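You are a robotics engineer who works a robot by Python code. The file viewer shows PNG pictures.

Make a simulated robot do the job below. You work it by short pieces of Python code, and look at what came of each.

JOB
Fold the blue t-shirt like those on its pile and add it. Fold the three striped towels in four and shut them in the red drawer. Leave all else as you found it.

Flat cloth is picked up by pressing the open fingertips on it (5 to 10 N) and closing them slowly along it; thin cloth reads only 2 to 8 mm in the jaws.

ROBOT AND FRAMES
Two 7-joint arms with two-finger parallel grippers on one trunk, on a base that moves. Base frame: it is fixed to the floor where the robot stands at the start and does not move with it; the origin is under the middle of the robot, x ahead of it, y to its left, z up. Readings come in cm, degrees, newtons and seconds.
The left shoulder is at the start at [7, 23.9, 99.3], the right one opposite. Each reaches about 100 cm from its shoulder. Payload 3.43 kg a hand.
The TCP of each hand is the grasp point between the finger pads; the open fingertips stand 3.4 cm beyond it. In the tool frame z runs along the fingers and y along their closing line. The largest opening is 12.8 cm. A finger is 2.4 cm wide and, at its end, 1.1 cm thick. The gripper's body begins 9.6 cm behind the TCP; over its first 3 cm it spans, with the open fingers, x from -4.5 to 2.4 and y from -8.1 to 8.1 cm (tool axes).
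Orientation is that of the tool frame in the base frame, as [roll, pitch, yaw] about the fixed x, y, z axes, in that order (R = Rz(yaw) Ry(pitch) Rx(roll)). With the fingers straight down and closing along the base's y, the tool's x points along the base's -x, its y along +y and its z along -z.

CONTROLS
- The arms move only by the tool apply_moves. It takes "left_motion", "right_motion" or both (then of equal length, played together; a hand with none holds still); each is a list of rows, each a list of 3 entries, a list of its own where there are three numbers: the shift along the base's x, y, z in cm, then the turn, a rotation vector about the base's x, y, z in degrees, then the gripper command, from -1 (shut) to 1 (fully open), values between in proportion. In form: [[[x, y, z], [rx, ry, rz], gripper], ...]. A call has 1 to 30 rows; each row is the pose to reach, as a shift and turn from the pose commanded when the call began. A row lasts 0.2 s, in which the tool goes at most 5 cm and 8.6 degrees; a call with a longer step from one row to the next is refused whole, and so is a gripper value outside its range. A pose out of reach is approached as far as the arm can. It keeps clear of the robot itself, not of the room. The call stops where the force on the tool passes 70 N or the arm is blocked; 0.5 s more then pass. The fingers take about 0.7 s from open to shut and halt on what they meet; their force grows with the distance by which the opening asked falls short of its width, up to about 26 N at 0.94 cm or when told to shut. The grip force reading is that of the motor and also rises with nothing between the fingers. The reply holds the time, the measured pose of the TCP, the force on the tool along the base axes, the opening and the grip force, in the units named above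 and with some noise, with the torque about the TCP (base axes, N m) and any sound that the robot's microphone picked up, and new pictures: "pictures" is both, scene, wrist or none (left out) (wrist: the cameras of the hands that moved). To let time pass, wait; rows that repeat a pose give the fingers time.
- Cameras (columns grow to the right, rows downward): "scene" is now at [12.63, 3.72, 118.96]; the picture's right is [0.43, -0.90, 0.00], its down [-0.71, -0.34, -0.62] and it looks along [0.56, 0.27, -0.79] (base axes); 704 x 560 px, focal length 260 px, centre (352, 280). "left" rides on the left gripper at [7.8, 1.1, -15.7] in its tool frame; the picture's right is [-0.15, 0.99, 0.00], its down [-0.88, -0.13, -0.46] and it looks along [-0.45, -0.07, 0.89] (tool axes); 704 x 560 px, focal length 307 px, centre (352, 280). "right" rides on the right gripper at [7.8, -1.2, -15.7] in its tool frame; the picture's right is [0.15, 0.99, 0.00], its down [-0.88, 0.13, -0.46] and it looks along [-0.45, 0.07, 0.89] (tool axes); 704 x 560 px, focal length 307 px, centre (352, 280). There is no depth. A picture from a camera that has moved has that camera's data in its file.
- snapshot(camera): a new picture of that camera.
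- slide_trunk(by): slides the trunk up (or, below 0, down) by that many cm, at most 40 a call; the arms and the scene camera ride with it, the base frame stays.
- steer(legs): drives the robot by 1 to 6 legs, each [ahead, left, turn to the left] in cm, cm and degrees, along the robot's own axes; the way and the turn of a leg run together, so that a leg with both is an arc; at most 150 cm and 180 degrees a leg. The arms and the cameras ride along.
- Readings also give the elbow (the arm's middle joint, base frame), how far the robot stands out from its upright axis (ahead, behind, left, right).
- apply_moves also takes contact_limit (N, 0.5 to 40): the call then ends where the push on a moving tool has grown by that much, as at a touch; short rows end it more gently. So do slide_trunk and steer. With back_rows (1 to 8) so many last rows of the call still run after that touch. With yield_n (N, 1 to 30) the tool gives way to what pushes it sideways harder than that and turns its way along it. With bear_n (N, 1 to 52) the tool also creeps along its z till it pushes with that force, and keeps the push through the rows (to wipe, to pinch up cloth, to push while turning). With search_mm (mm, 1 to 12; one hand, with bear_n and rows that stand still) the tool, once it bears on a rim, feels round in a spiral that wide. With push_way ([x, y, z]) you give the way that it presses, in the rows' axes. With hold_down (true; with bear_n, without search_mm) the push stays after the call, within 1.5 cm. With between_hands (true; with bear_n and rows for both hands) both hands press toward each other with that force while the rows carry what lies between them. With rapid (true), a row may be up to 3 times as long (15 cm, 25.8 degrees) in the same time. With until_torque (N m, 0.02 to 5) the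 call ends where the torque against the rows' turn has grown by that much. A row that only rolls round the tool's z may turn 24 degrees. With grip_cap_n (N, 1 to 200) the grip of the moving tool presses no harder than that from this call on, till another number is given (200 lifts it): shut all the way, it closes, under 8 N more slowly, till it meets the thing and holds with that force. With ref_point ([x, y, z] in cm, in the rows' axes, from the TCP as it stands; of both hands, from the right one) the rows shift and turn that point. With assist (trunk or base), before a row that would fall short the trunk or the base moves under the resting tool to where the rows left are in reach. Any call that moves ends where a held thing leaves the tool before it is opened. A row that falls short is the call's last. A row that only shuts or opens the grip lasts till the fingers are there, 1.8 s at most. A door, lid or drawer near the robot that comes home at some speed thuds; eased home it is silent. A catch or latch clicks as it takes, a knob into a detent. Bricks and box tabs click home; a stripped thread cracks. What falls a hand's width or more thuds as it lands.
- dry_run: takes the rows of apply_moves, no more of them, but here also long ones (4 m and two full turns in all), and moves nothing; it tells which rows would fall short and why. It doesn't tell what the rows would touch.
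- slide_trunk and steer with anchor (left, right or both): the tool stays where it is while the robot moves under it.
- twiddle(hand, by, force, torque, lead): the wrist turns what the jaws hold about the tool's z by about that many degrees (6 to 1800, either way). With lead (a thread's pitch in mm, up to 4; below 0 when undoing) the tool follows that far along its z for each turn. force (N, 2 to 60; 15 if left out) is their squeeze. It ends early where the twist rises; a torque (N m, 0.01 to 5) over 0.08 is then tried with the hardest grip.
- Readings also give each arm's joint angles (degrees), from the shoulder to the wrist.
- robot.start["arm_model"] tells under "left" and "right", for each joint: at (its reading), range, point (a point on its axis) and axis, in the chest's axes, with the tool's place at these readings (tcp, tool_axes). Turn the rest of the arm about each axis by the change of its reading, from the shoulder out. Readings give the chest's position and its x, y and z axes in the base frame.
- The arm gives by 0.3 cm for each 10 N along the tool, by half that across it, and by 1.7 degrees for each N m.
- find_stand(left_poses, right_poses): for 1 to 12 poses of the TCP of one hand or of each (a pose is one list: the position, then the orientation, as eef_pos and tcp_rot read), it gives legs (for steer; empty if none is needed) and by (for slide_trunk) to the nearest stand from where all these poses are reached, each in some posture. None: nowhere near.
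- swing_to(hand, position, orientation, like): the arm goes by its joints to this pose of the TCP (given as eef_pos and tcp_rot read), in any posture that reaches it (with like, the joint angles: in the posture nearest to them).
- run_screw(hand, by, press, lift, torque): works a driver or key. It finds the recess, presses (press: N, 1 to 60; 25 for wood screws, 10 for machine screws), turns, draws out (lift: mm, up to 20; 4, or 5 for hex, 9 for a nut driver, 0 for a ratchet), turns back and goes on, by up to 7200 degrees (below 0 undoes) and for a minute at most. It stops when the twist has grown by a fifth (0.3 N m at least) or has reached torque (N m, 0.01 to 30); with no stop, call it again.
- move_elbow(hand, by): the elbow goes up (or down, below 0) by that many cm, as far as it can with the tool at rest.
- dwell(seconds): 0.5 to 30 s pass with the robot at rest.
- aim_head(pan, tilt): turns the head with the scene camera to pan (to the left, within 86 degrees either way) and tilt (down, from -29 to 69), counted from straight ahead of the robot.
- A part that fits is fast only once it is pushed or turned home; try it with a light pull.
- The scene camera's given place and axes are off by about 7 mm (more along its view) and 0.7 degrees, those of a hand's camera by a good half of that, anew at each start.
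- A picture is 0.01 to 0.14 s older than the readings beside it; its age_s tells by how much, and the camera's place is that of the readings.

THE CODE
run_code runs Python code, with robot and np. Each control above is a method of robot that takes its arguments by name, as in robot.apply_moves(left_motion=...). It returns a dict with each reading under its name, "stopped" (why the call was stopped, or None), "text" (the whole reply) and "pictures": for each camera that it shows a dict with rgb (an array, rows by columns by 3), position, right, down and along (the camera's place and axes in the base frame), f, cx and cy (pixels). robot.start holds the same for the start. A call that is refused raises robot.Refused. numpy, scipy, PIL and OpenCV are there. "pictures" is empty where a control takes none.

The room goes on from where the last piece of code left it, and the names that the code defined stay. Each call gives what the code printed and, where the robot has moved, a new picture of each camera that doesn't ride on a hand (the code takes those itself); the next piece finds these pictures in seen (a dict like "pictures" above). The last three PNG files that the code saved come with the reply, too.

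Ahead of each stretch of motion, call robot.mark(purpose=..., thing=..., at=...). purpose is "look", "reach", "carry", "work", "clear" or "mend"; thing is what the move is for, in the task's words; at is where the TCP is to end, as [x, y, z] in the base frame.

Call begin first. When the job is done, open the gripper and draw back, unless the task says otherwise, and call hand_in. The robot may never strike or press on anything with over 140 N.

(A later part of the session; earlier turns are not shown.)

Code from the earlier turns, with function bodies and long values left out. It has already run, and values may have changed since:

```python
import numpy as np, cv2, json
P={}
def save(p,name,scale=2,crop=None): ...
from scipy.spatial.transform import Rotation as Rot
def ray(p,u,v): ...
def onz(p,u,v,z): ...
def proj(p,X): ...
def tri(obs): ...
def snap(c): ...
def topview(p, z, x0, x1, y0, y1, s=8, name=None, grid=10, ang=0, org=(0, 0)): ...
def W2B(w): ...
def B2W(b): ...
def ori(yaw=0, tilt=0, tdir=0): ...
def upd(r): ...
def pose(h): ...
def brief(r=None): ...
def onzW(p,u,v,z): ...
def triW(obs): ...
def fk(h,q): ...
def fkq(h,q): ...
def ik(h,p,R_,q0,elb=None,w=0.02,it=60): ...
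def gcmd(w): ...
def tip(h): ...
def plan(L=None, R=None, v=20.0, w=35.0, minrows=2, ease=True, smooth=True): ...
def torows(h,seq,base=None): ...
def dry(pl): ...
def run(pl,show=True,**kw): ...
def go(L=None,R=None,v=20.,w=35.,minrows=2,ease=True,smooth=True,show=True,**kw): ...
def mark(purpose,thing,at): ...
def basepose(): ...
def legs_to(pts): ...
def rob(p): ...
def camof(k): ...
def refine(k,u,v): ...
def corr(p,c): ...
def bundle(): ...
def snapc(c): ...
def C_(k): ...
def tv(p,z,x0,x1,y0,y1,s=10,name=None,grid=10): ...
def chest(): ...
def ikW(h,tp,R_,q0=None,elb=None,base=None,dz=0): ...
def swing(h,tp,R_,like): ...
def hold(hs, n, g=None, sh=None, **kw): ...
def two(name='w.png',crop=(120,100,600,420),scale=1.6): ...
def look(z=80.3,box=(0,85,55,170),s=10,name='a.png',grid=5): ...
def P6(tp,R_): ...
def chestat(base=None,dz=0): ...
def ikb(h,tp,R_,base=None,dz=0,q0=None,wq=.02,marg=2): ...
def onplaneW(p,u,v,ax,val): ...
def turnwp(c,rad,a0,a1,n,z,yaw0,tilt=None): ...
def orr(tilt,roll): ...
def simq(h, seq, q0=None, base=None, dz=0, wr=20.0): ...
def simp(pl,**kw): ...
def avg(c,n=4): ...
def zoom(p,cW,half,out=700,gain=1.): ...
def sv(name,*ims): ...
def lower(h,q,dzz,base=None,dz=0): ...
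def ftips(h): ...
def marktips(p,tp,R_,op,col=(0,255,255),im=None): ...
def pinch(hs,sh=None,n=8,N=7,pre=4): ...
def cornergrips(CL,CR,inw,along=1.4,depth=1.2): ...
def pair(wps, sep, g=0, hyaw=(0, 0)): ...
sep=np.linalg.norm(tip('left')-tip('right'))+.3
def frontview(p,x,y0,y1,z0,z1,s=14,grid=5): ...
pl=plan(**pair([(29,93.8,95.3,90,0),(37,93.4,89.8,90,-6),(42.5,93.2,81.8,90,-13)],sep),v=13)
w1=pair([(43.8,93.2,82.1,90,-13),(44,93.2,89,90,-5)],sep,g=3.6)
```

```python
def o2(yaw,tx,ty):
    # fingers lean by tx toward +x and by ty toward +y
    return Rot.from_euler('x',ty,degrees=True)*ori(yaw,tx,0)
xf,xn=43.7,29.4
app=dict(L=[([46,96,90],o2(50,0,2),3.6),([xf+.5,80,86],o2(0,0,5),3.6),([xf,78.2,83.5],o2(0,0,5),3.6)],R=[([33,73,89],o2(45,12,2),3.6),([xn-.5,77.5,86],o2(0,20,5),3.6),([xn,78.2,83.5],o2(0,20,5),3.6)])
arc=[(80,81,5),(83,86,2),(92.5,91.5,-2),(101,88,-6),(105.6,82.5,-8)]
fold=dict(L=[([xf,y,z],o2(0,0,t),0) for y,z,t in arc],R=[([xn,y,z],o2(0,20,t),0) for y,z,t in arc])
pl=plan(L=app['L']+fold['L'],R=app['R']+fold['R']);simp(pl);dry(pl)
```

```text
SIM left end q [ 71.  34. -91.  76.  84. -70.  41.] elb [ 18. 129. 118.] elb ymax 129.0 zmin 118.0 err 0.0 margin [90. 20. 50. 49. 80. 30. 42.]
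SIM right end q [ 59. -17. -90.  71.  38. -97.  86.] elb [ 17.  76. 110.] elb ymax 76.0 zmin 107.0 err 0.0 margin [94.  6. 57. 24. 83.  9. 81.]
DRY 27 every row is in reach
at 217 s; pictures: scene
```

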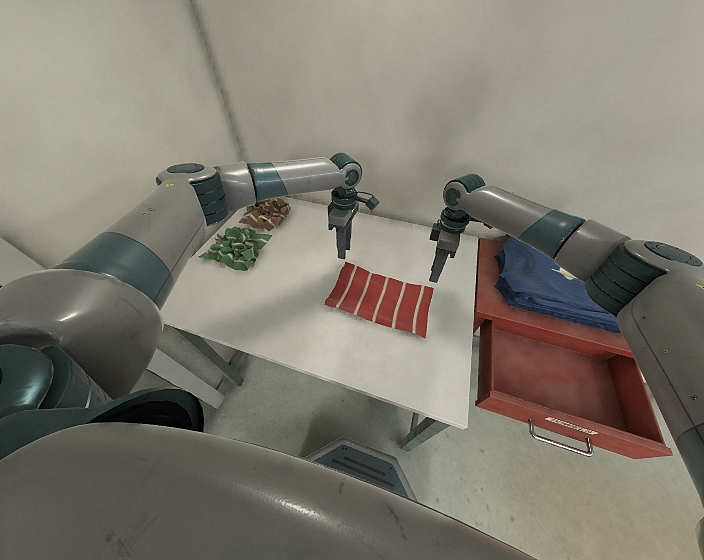

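```python
TN=15
mark('reach','red striped towel',[xf,78.2,80.5])
app=dict(L=[([46,98,90],o2(50,0,2),3.6),([xf+.8,84,87],o2(5,0,5),3.6),([xf,78.2,83.5],o2(0,0,5),3.6)],R=[([33,74,89],o2(45,12,2),3.6),([xn-.8,77,86],o2(3,TN,5),3.6),([xn,78.2,83.5],o2(0,TN,5),3.6)])
pl=plan(**app,v=18,w=38);run(pl)
P['l']=avg('left',2);P['r']=avg('right',2)
sv('a.png',zoom(marktips(P['l'],[xf,78.2,80.3],o2(0,0,5),3.6),[xf-3,80,80.5],130,gain=1.2),zoom(marktips(P['r'],[xn,78.2,80.3],o2(0,TN,5),3.6),[xn,80,80.5],130,gain=1.2))
```

```text
t 221.6 stopped: None
  left pos [43.6 77.8 86.9] z [ 0.    0.09 -1.  ] y [-0.    1.    0.09] F [-0.2 -0.2  0.9] open 3.57 gf 0.0 elb [ 23. 102. 119.] q [75, -3, -97, 53, 78, -80, 59]
  right pos [28.5 77.9 86.8] z [ 0.25  0.08 -0.96] y [0.   1.   0.08] F [ 0.1 -1.7 -0.2] open 3.57 gf 0.1 elb [ 15.  43. 109.] q [56, 27, -81, 114, 45, -88, 83]
  base [-24.2  83.9] 0.1 out [74.0, 30.0, 30.0, 48.0] chest z 130.65
  >> left joints allow a turn about the tool's z of: [230.0, -110.0]
  >> right joints allow a turn about the tool's z of: [150.0, -300.0]
at 222 s; pictures: scene, a.png
```

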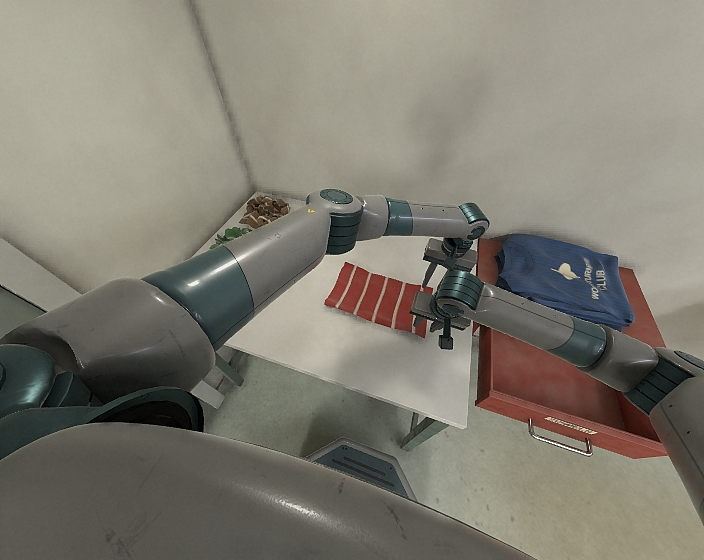

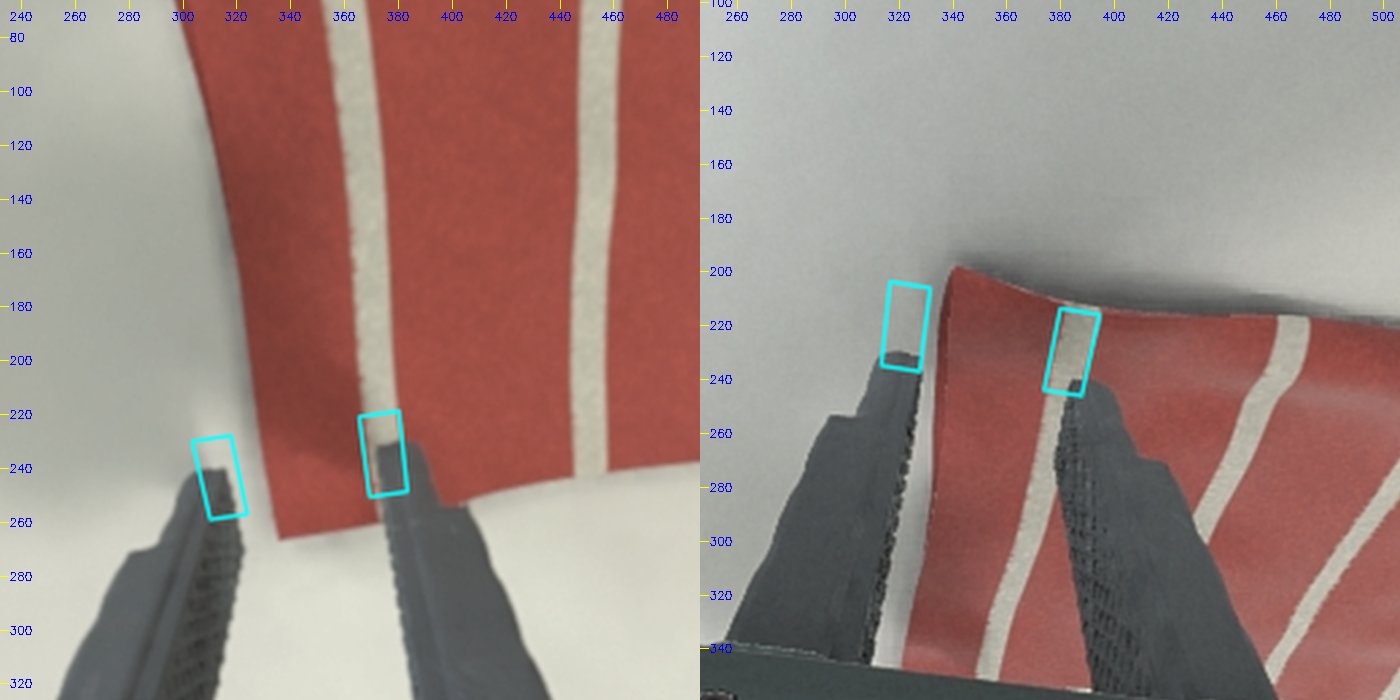

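```python
xn=30.0
go(L=[([xf,78.5,81.0],None,3.6)],R=[([xn,78.5,81.3],None,3.6)],v=8,show=False)
mark('work','red striped towel',[xf,105.6,82.5])
pinch(['left','right'],sh={'left':[0,1.3,0],'right':[0,1.3,0]},N=8);brief();two()
```

```text
touch {'left': [43.74, 78.58, 80.28], 'right': [30.14, 78.6, 80.64]} {'left': [1.0, -0.2, 7.0], 'right': [-1.3, -2.2, 6.6]}
t 226.3 stopped: None
  left pos [43.7 79.5 83.6] z [ 0.    0.09 -1.  ] y [0.   1.   0.09] F [-0.2 -1.4  7.2] open 0.54 gf 3.6 elb [ 23. 103. 117.] q [72, -2, -97, 51, 76, -78, 57]
  right pos [29.4 79.6 83.8] z [ 0.26  0.08 -0.96] y [0.   1.   0.09] F [ 1.1 -4.   8. ] open 0.69 gf 3.4 elb [ 15.  45. 107.] q [53, 24, -82, 109, 42, -86, 82]
  base [-24.2  83.9] 0.1 out [74.0, 30.0, 30.0, 46.0] chest z 130.66
  >> left joints allow a turn about the tool's z of: [220.0, -120.0]
  >> right joints allow a turn about the tool's z of: [150.0, -300.0]
at 226 s; pictures: scene, w.png
```

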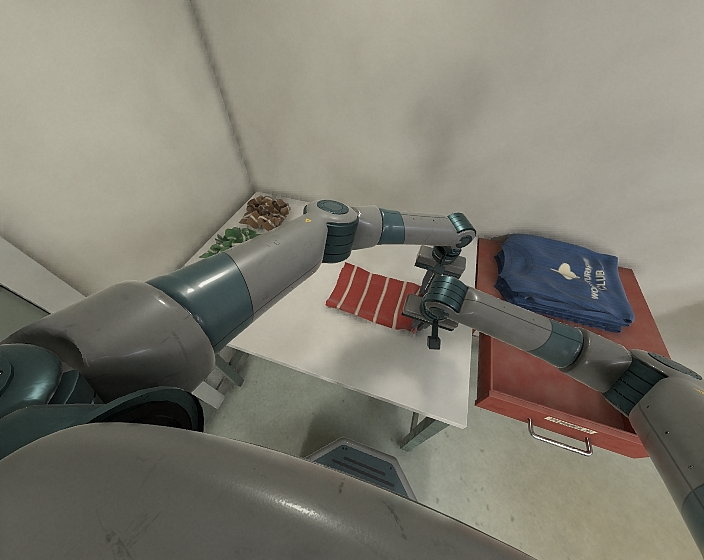

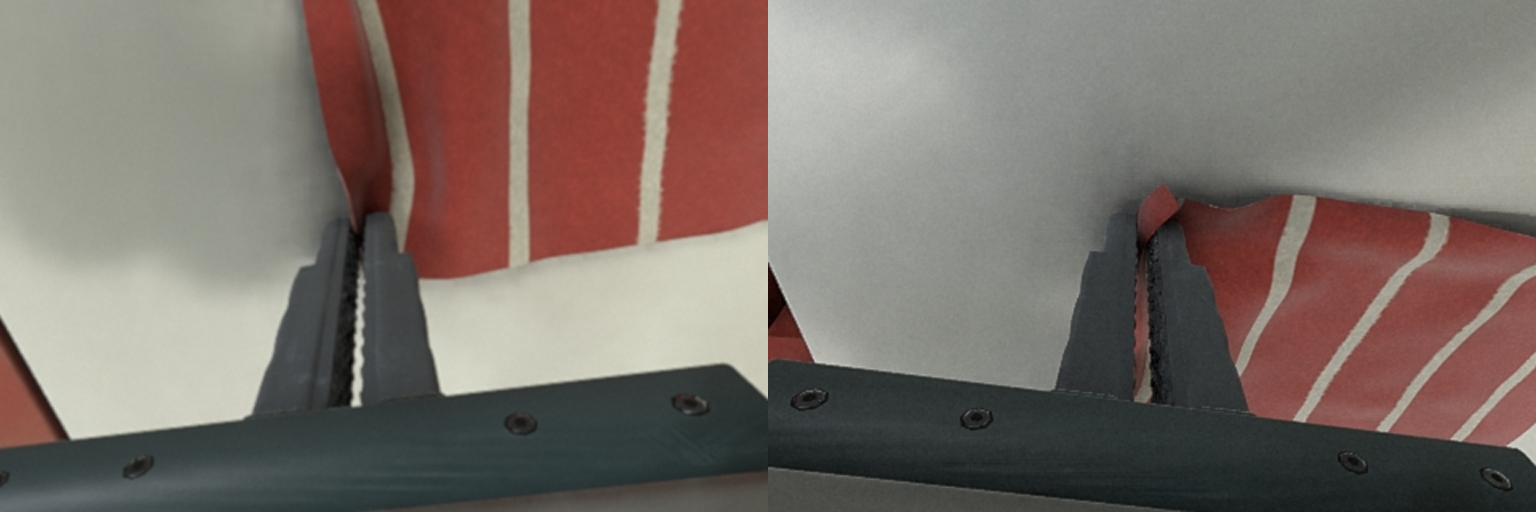

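```python
arc=[(79.9,80.9,5),(80.5,82.5,4),(84,87,2)]
pl=plan(L=[([xf,y,z],o2(0,0,t),0) for y,z,t in arc],R=[([xn,y,z+.2],o2(0,TN,t),0) for y,z,t in arc],v=9);run(pl)
two();P['s']=avg('scene',2);sv('a.png',zoom(P['s'],[36,88,82],70,out=800,gain=1.2))
```

```text
t 228.3 stopped: None
  left pos [43.7 84.1 90.1] z [-0.    0.04 -1.  ] y [0.   1.   0.04] F [-1.2 -0.3 -0.6] open 0.21 gf 25.8 elb [ 24. 110. 120.] q [76, 8, -93, 67, 78, -82, 60]
  right pos [29.1 83.9 90.1] z [ 0.25  0.03 -0.97] y [0.   1.   0.04] F [ 1.1 -1.7 -0.5] open 0.33 gf 25.8 elb [ 18.  50. 109.] q [58, 18, -80, 110, 46, -96, 85]
  base [-24.2  83.9] 0.1 out [74.0, 30.0, 34.0, 40.0] chest z 130.65
  >> left joints allow a turn about the tool's z of: [230.0, -110.0]
  >> right joints allow a turn about the tool's z of: [110.0, -290.0]
at 228 s; pictures: scene, w.png, a.png
```

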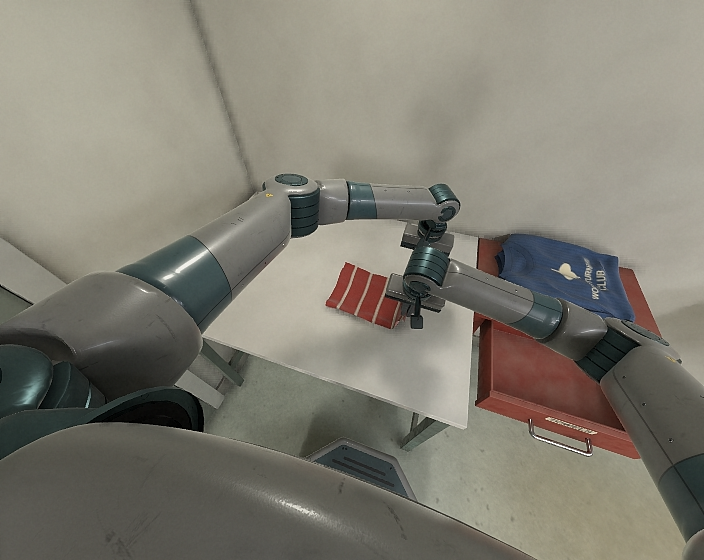

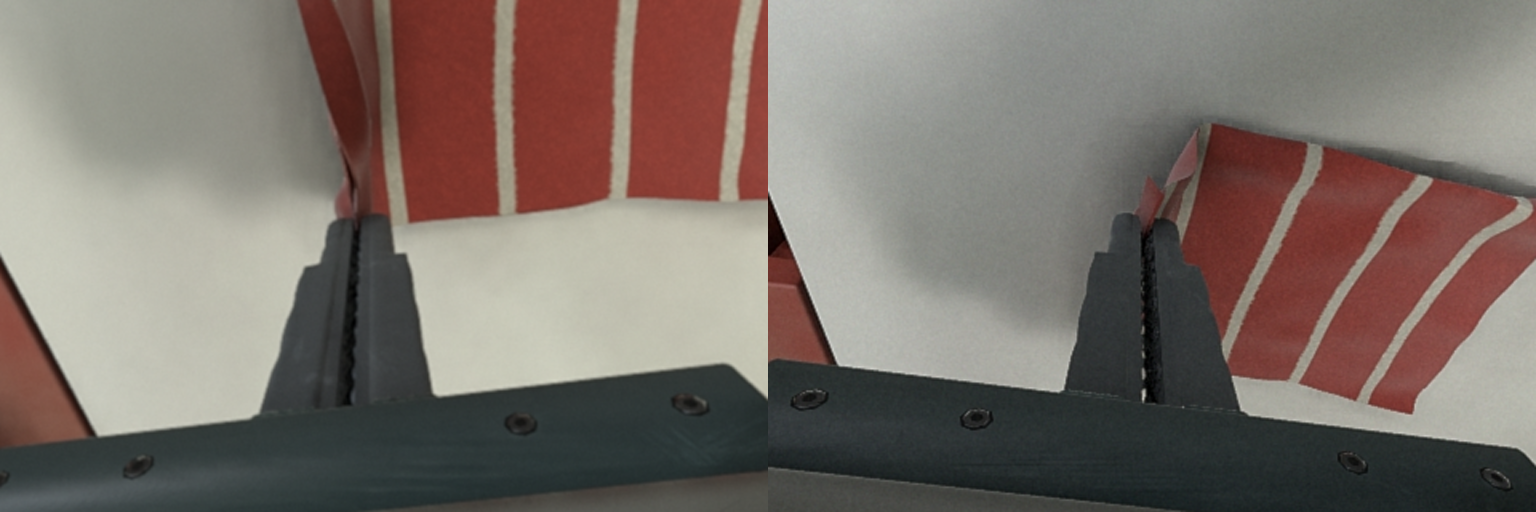

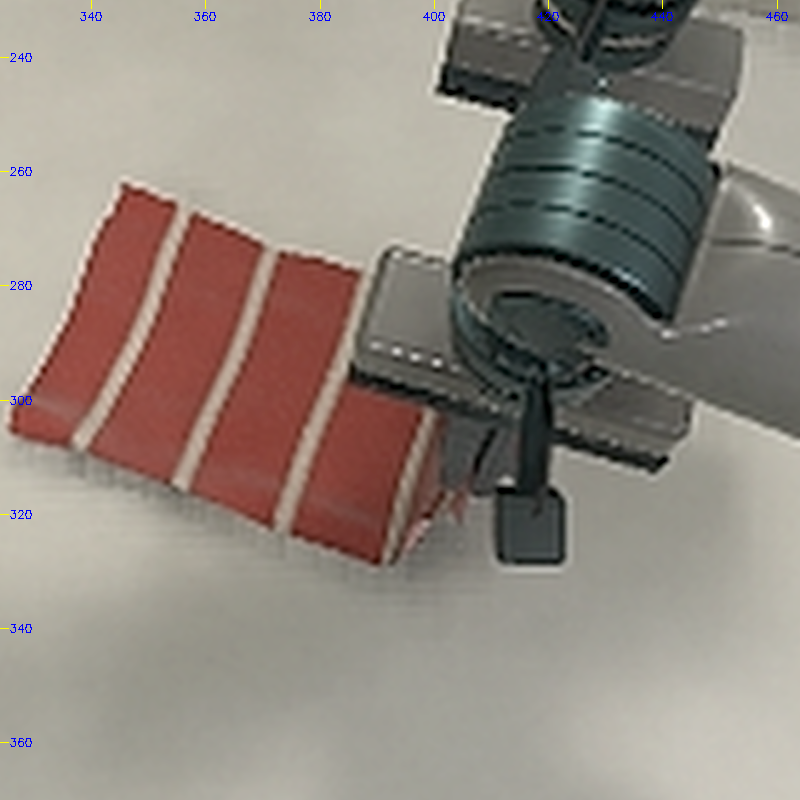

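```python
arc=[(92.5,91.3,-2,.2),(101,88,-6,.5),(105.5,82.5,-8,.6)]
pl=plan(L=[([xf+d,y,z],o2(0,0,t),0) for y,z,t,d in arc],R=[([xn+d,y,z+.2],o2(0,TN,t),0) for y,z,t,d in arc],v=12);dry(pl);run(pl,show=False)
mark('clear','red striped towel',[44,107,90])
go(L=[([xf+.6,106,82.8],None,3.6),([xf+1,106.5,87],None,3.6),([45,112,93],o2(0,0,0),4.6)],R=[([xn+.6,106,83],None,3.6),([xn-.3,105,87],None,3.6),([30,97,91],o2(0,8,4),4.6)],v=14)
P['s']=avg('scene',2);P['l']=avg('left',2);P['r']=avg('right',2)
sv('a.png',tv(P['l'],81,20,55,85,118,s=20,grid=5),tv(P['r'],81,20,55,85,118,s=20,grid=5));sv('b.png',zoom(P['s'],[36,100,82],60,out=700,gain=1.2))
```

```text
DRY 13 every row is in reach
t 234.6 stopped: None
  left pos [ 45.  112.   96.4] z [-0.   -0.01 -1.  ] y [ 0.    1.   -0.01] F [-0.4  0.   0.2] open 4.53 gf 0.1 elb [ 17. 132. 125.] q [80, 38, -90, 80, 84, -83, 42]
  right pos [29.5 96.8 94.3] z [ 0.14  0.07 -0.99] y [0.   1.   0.07] F [ 0.3 -1.1 -0.1] open 4.62 gf 0.1 elb [ 21.  62. 113.] q [64, 2, -78, 94, 57, -97, 86]
  base [-24.2  83.9] 0.1 out [75.0, 30.0, 56.0, 30.0] chest z 130.63
  >> left joints allow a turn about the tool's z of: [210.0, -130.0]
  >> right joints allow a turn about the tool's z of: [100.0, -270.0]
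at 235 s; pictures: scene, a.png, b.png
```

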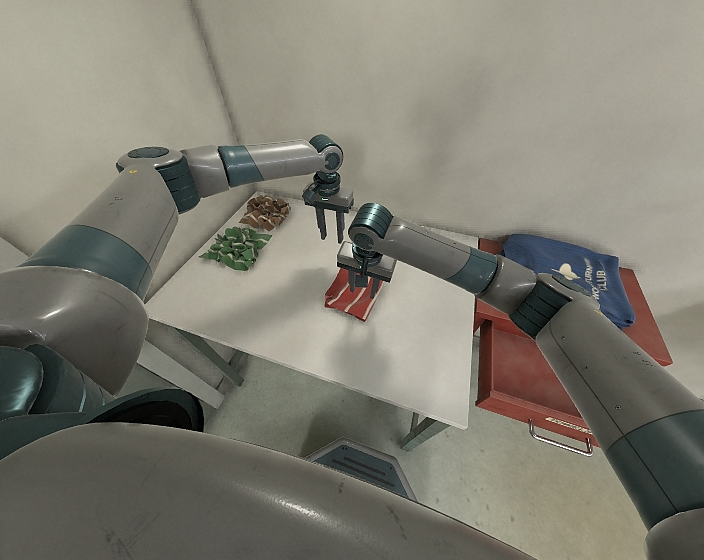

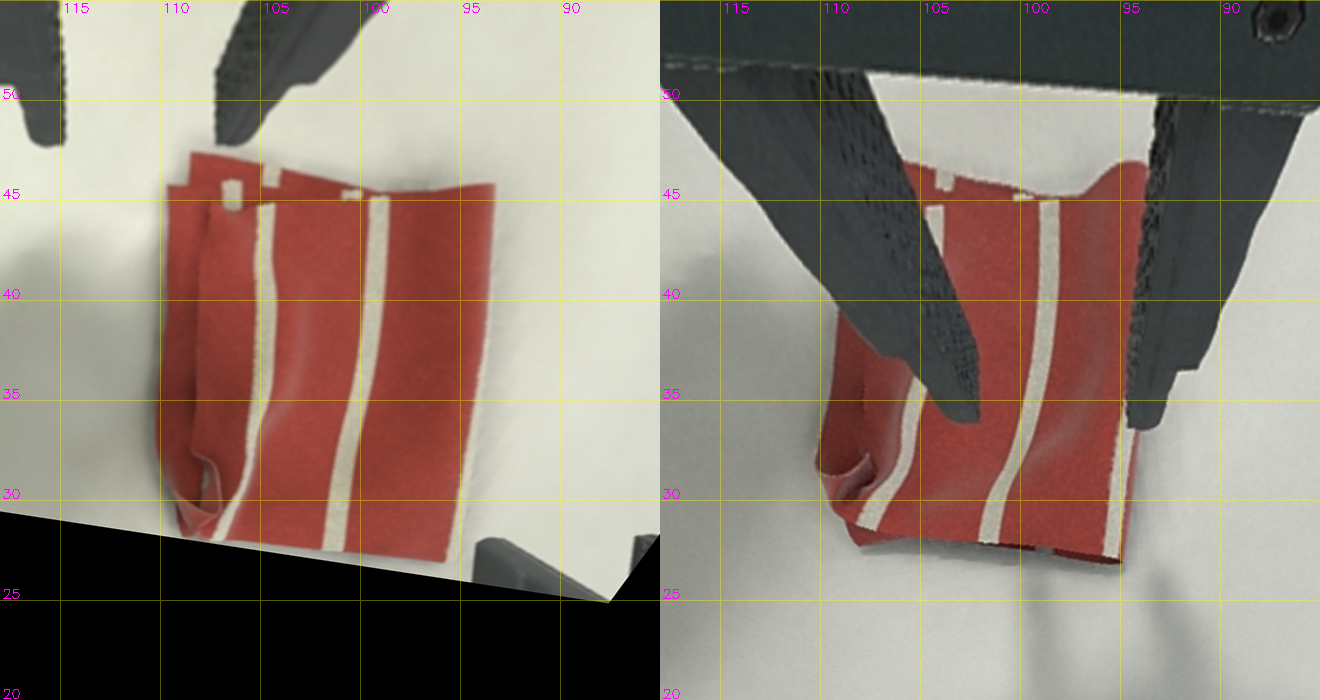

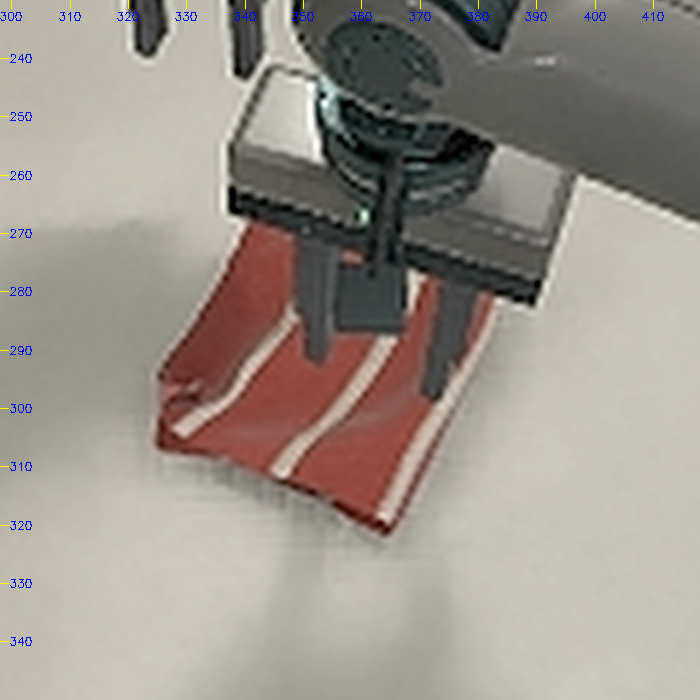

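```python
sv('a.png',zoom(P['r'],[32,107,82],70,gain=1.3),zoom(P['l'],[32,107,82],90,gain=1.3))
for X in ([32,107.5,81],[32,107.5,83]): print(proj(P['r'],W2B(X)),proj(P['l'],W2B(X)))
```

```text
[447.92557348 230.84020027] [272.4829625   64.14309454]
[454.17855137 240.08141539] [266.41359452  59.82813294]
at 235 s; pictures: a.png
```

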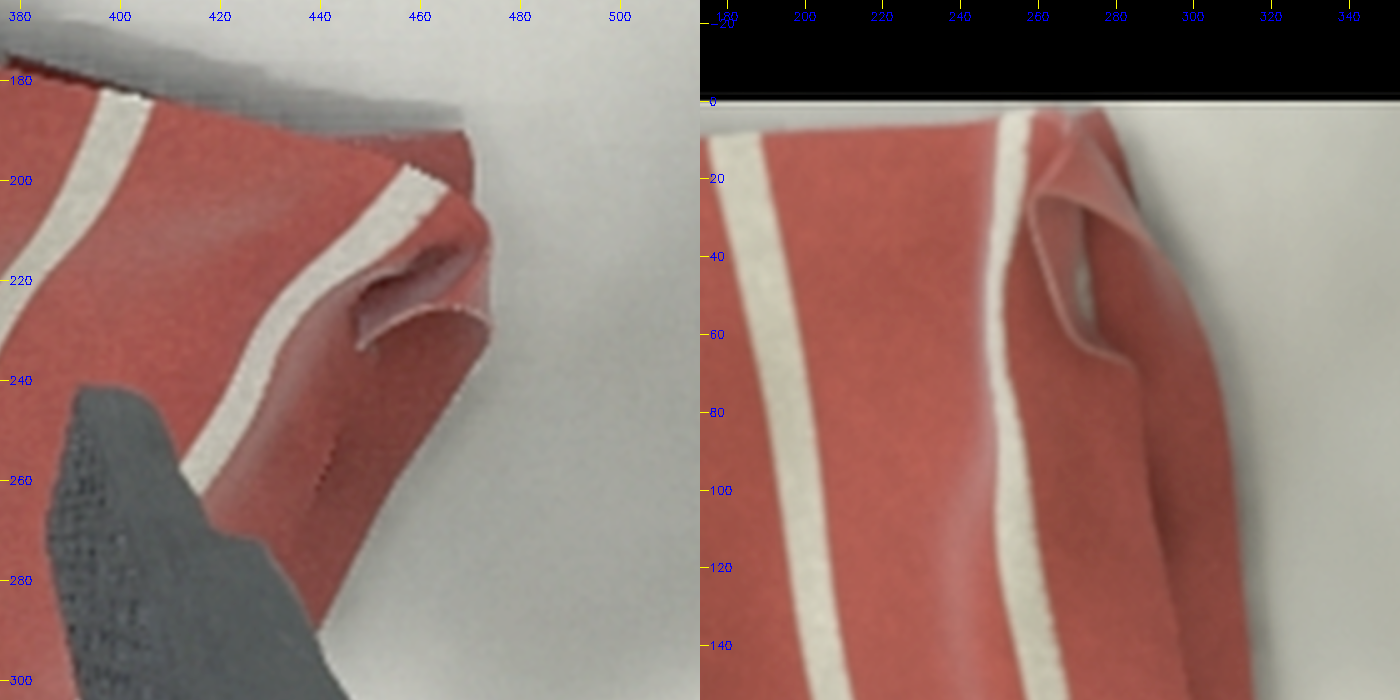

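```python
mark('reach','red striped towel',[36.4,95.6,80.6])
o=Rot.from_euler('z',-5.5,degrees=True)*o2(0,0,10)
pl=plan(L=[([44,120,94],o2(0,0,0),4),([42,126,94],o2(0,0,0),4)],R=[([36,95,86],o,4.6),([36.4,95.4,81.6],o,4.6)],v=12);simp(pl);dry(pl);run(pl,show=False)
pinch(['right'],sh={'right':[0.17,1.8,0]},N=8);brief();two()
```

```text
SIM left end q [ 80.  52. -89.  80.  85. -82.  29.] elb [ 11. 139. 126.] elb ymax 139.0 zmin 125.0 err 0.0 margin [ 89.  62.  57.  64.  79.  32. 132.]
SIM right end q [ 59.   2. -76.  73.  60. -82.  71.] elb [ 20.  61. 109.] elb ymax 62.0 zmin 109.0 err 0.0 margin [106.  25.  69.  52. 102.  19.  87.]
DRY 9 every row is in reach
touch {'right': [36.47, 95.53, 80.64]} {'right': [-0.3, -1.2, 4.6]}
t 240.4 stopped: None
  left pos [ 42.  125.9  97.4] z [ 0.    0.01 -1.  ] y [0.   1.   0.01] F [ 0.4 -0.2 -0.1] open 3.93 gf 0.0 elb [ 11. 139. 126.] q [81, 52, -90, 82, 85, -83, 30]
  right pos [36.6 96.8 83.7] z [ 0.02  0.17 -0.99] y [0.1  0.98 0.17] F [-1.1 -3.4  5.8] open 1.14 gf 25.7 elb [ 19.  63. 109.] q [58, 0, -76, 69, 58, -81, 71]
  base [-24.2  83.9] 0.1 out [72.0, 30.0, 63.0, 30.0] chest z 130.56
  >> right joints allow a turn about the tool's z of: [120.0, -250.0]
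at 240 s; pictures: scene, w.png
```

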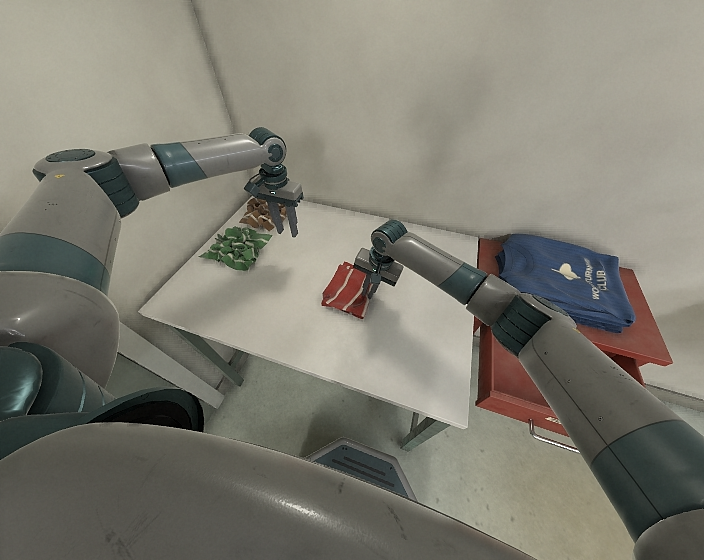

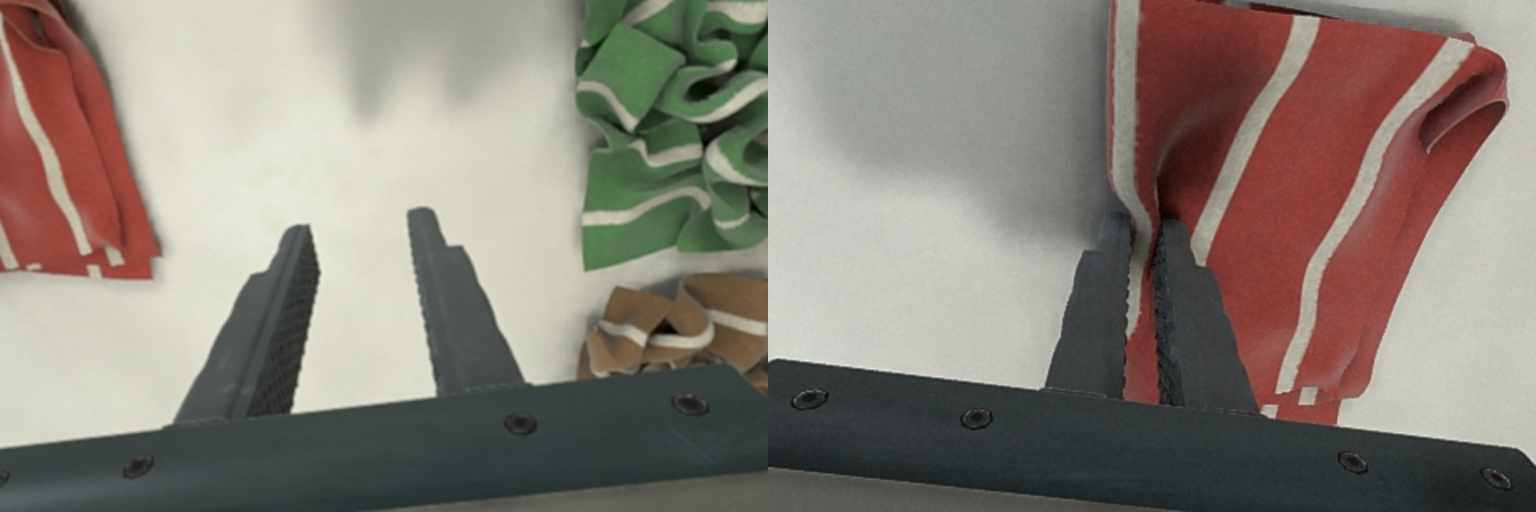

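```python
mark('carry','red striped towel',[31,37.5,67])
pl=plan(R=[([36.6,97.8,84],o,0),([36,96,95],o2(-3,0,12),0),([33,72,98],o2(0,0,14),0),([31,46,93],o2(0,0,15),0)],v=18);simp(pl);dry(pl);run(pl)
P['r']=avg('right',2);P['s']=avg('scene',2)
save(P['r'],'b.png',scale=1.7);sv('a.png',zoom(P['s'],[31,42,78],120,out=900,gain=1.2))
```

```text
SIM right end q [ 51.  62. -55. 101.  86. -85.  33.] elb [  1.  23. 118.] elb ymax 64.0 zmin 109.0 err 0.0 margin [103.  22.  71.  35.  78.  19.  98.]
DRY 21 every row is in reach
t 245.8 stopped: None
  left pos [ 42.  125.8  97.4] z [ 0.    0.01 -1.  ] y [0.   1.   0.01] F [-0.2 -0.7  0.3] open 3.93 gf 0.0 elb [ 11. 139. 126.] q [81, 52, -90, 81, 85, -82, 30]
  right pos [31.  45.1 96.1] z [ 0.    0.26 -0.97] y [-0.01  0.97  0.26] F [-0.1 -0.3  0.2] open 1.08 gf 25.7 elb [  1.  23. 118.] q [51, 62, -55, 102, 86, -84, 33]
  base [-24.2  83.9] 0.1 out [72.0, 30.0, 63.0, 69.0] chest z 130.68
  >> right joints allow a turn about the tool's z of: [140.0, -200.0]
at 247 s; pictures: scene, b.png, a.png
```

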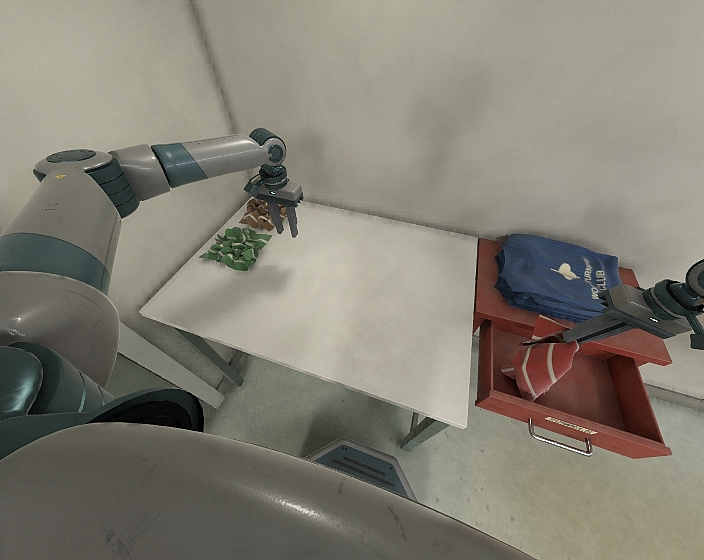

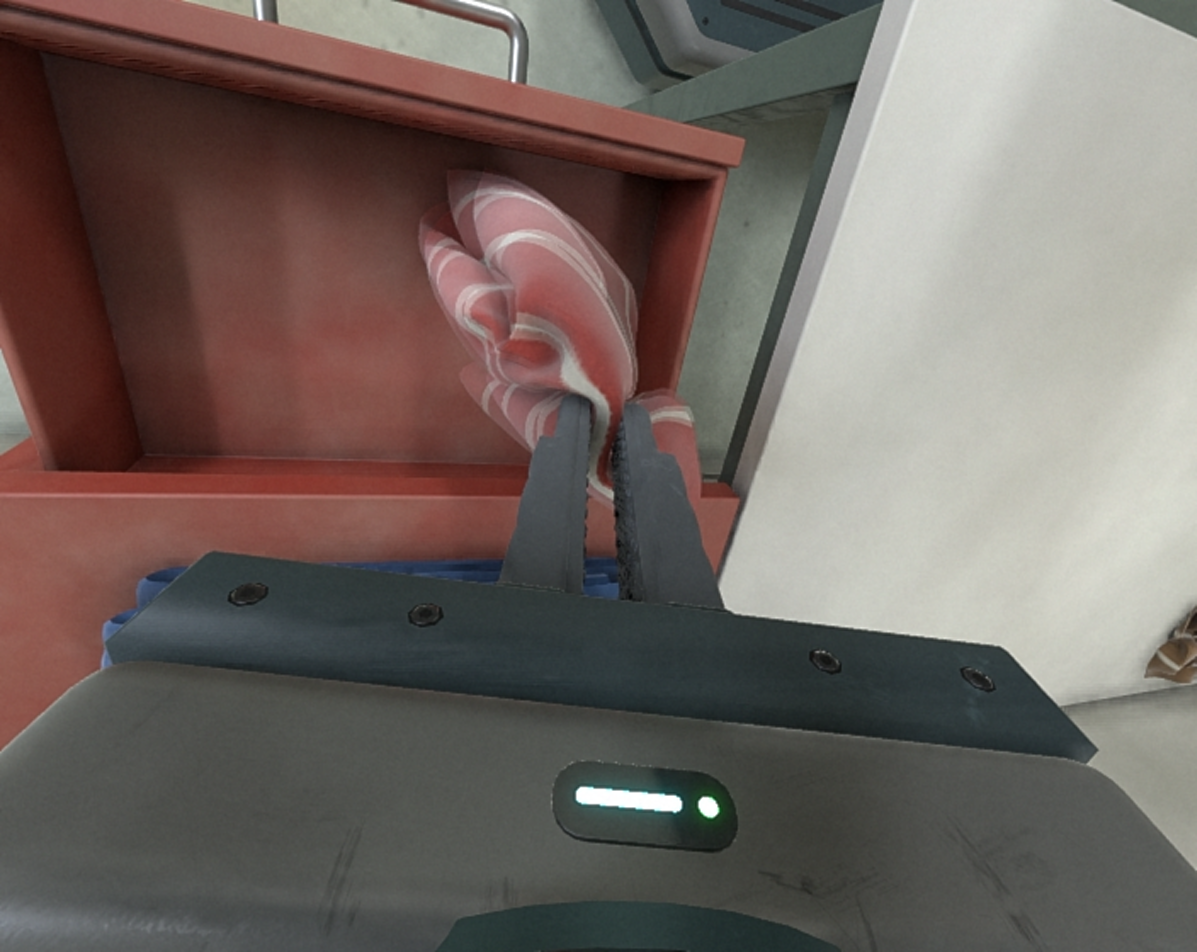

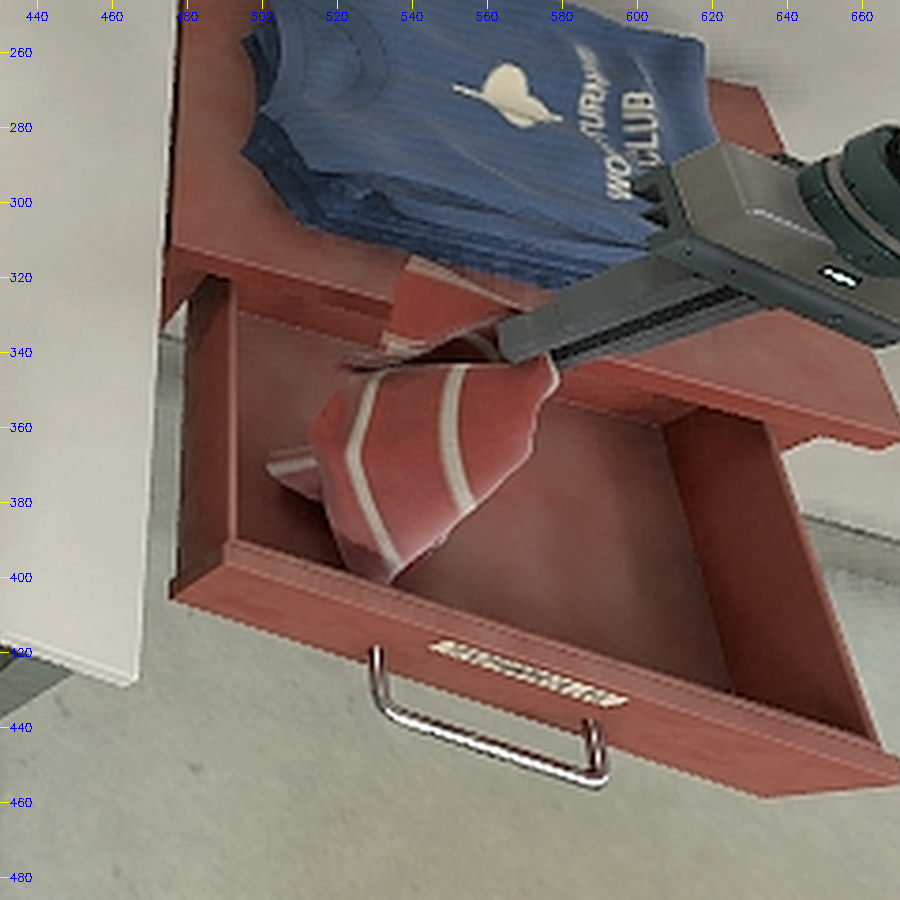

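```python
P['r']=avg('right',3);P['s']=avg('scene',3);brief()
print('back right bottom',triW([(P['r'],84.7,268),(P['s'],607,359)]))
for z in (64,65,66): print(z,onzW(P['r'],25,32,z),onzW(P['r'],391,107,z),onzW(P['r'],84.7,268,z))
print('rim',onzW(P['r'],418,106,75.5),onzW(P['r'],300,80,76.5))
sv('a.png',zoom(P['r'],[31,45,86],130,gain=1.3),zoom(P['s'],[31,45,86],60,gain=1.3))
```

```text
t 245.8 stopped: None
  left pos [ 42.  125.8  97.4] z [ 0.    0.01 -1.  ] y [0.   1.   0.01] F [-0.2 -0.7  0.3] open 3.93 gf 0.0 elb [ 11. 139. 126.] q [81, 52, -90, 81, 85, -82, 30]
  right pos [31.  45.1 96.1] z [ 0.    0.26 -0.97] y [-0.01  0.97  0.26] F [-0.1 -0.3  0.2] open 1.08 gf 25.7 elb [  1.  23. 118.] q [51, 62, -55, 102, 86, -84, 33]
  base [-24.2  83.9] 0.1 out [72.0, 30.0, 63.0, 69.0] chest z 130.68
  >> right joints allow a turn about the tool's z of: [140.0, -200.0]
back right bottom (array([45.5, 18.5, 68. ]), [0.0, 0.0])
64 [20.6 16.6 64. ] [20.6 57.6 64. ] [47.6 16.5 64. ]
65 [20.7 17.1 65. ] [20.6 57.2 65. ] [47.1 17.  65. ]
66 [20.7 17.6 66. ] [20.7 56.8 66. ] [46.6 17.5 66. ]
rim [20.6 56.3 75.5] [20.7 43.3 76.5]
at 249 s; pictures: a.png
```

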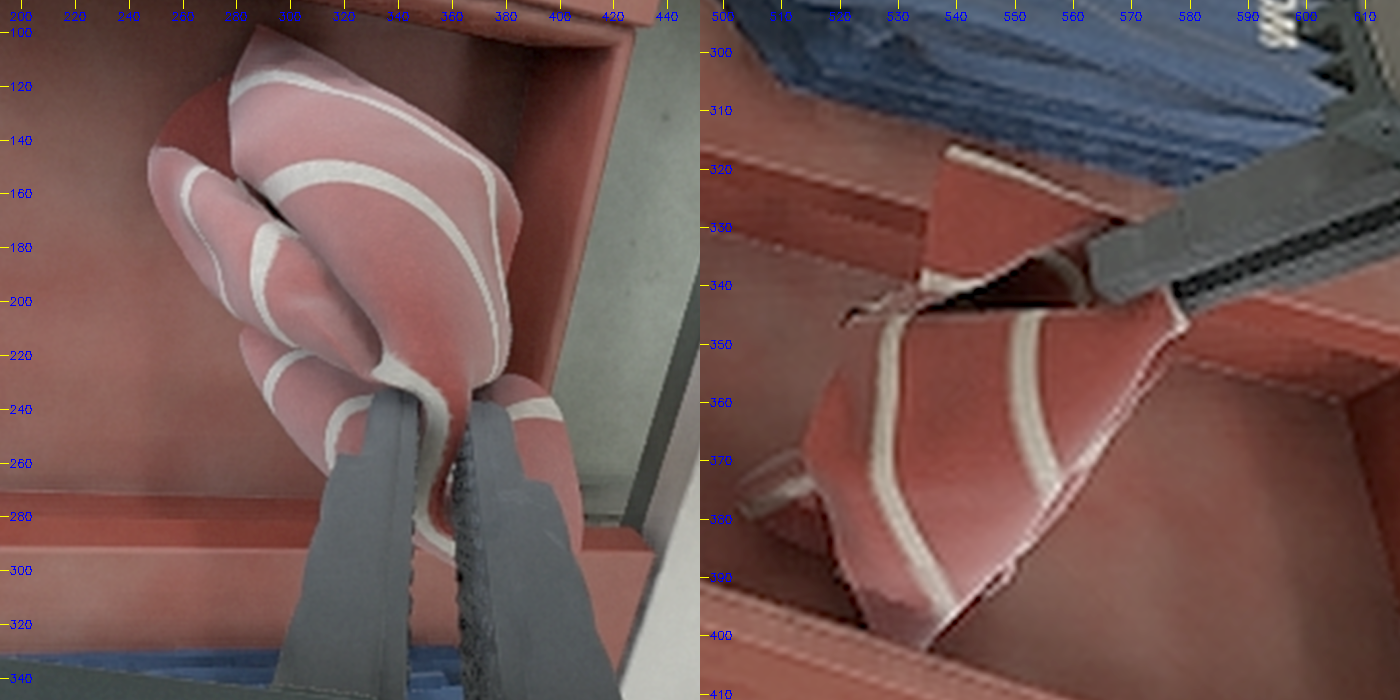

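```python
print('low corner',triW([(P['r'],287,98),(P['s'],534,403)]))
xd=31.8
pl=plan(R=[([xd,51.5,87],o2(0,0,15),0),([xd,51.5,81],o2(0,0,16),0),([xd,44,76],o2(0,0,18),0),([xd,37,72],o2(0,0,21),0),([xd,32.5,69.3],o2(0,0,23),0)],v=12);simp(pl);dry(pl);run(pl)
P['r']=avg('right',2);P['s']=avg('scene',2)
sv('a.png',zoom(P['r'],[32,40,68],170,gain=1.3),zoom(P['s'],[32,38,68],70,gain=1.3))
```

```text
low corner (array([22.4, 42.9, 70.1]), [0.36, 0.36])
SIM right end q [ 39.  51. -54.  51.  95. -70. -15.] elb [  2.  28. 109.] elb ymax 28.0 zmin 109.0 err 0.0 margin [104.  74.  88.  42.  69.  30. 134.]
DRY 18 every row is in reach
t 253.3 stopped: None
  left pos [ 42.  125.8  97.4] z [ 0.    0.01 -1.  ] y [0.   1.   0.01] F [ 0.1 -0.5  0.6] open 3.93 gf 0.1 elb [ 11. 139. 126.] q [81, 52, -90, 81, 85, -82, 30]
  right pos [31.9 31.3 72.4] z [-0.01  0.4  -0.92] y [0.   0.92 0.4 ] F [ 0.3 -0.3  0.1] open 1.08 gf 24.8 elb [  2.  28. 109.] q [38, 51, -53, 51, 94, -71, -16]
  base [-24.2  83.9] 0.1 out [72.0, 30.0, 63.0, 68.0] chest z 130.55
  >> right joints allow a turn about the tool's z of: [190.0, -150.0]
at 253 s; pictures: scene, a.png
```

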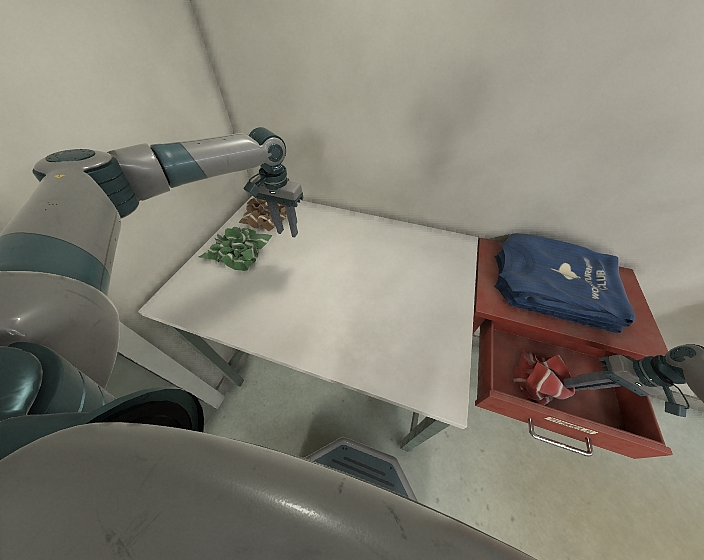

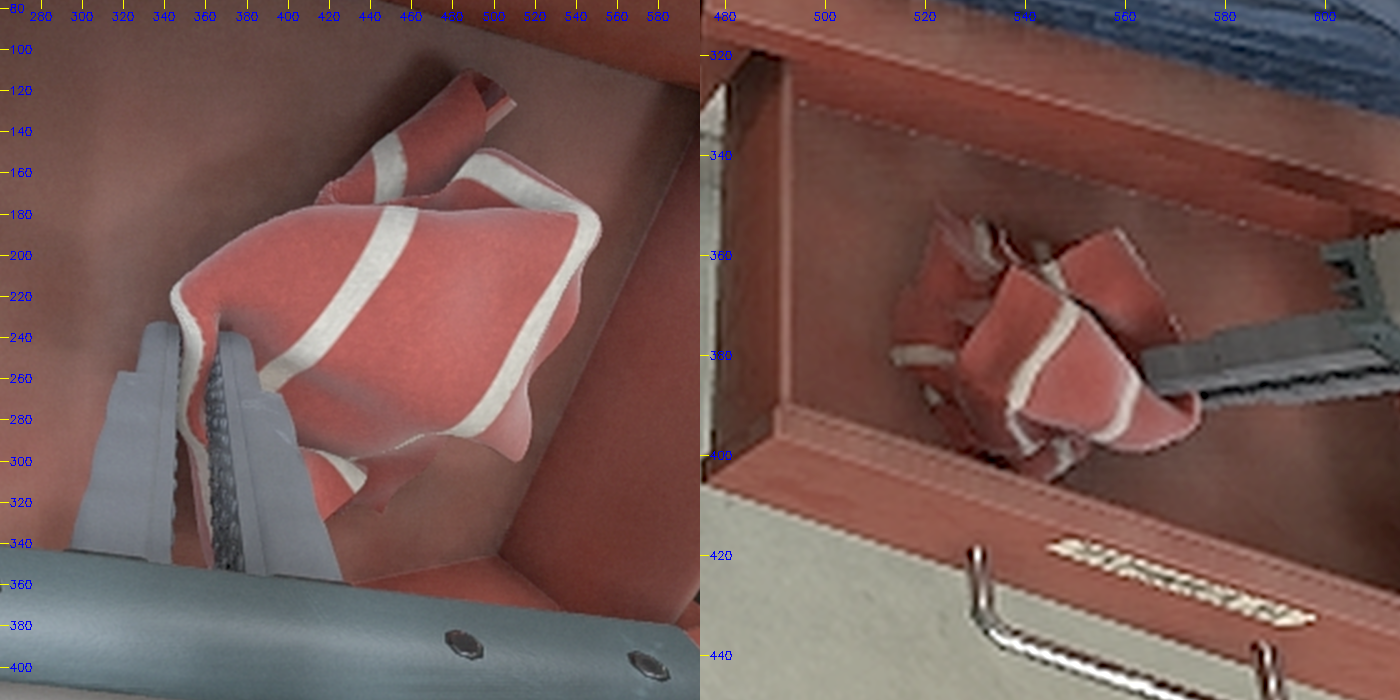

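```python
mark('mend','red striped towel',[33,104,98])
pl=plan(R=[([31.5,38,79],o2(0,0,18),0),([31.5,46,95],o2(0,0,10),0),([32,72,101],o2(0,0,5),0),([31,102,99],o2(0,0,5),0)],v=18);simp(pl);dry(pl);run(pl)
P['r']=avg('right',2);P['s']=avg('scene',2);P['l']=avg('left',2)
sv('a.png',zoom(P['r'],[31,102,92],140,gain=1.3),zoom(P['s'],[31,102,92],55,gain=1.3));save(P['l'],'b.png',scale=1.5)
```

```text
SIM right end q [  71.   -7.  -71.   80.   68. -101.   81.] elb [ 23.  68. 118.] elb ymax 68.0 zmin 109.0 err 0.0 margin [99. 16. 76. 33. 70.  9. 91.]
DRY 26 every row is in reach
t 259.7 stopped: None
  left pos [ 42.  125.9  97.4] z [ 0.    0.01 -1.  ] y [0.   1.   0.01] F [-0.1 -0.4  0.4] open 3.93 gf 0.1 elb [ 11. 139. 126.] q [81, 52, -90, 82, 85, -83, 30]
  right pos [ 30.9 101.8 102.4] z [ 0.    0.09 -1.  ] y [0.   1.   0.09] F [-0.2 -0.4  0.4] open 1.08 gf 25.4 elb [ 23.  67. 120.] q [75, -5, -77, 82, 73, -97, 83]
  base [-24.2  83.9] 0.1 out [72.0, 30.0, 63.0, 30.0] chest z 130.58
  >> right joints allow a turn about the tool's z of: [100.0, -250.0]
at 261 s; pictures: scene, a.png, b.png
```

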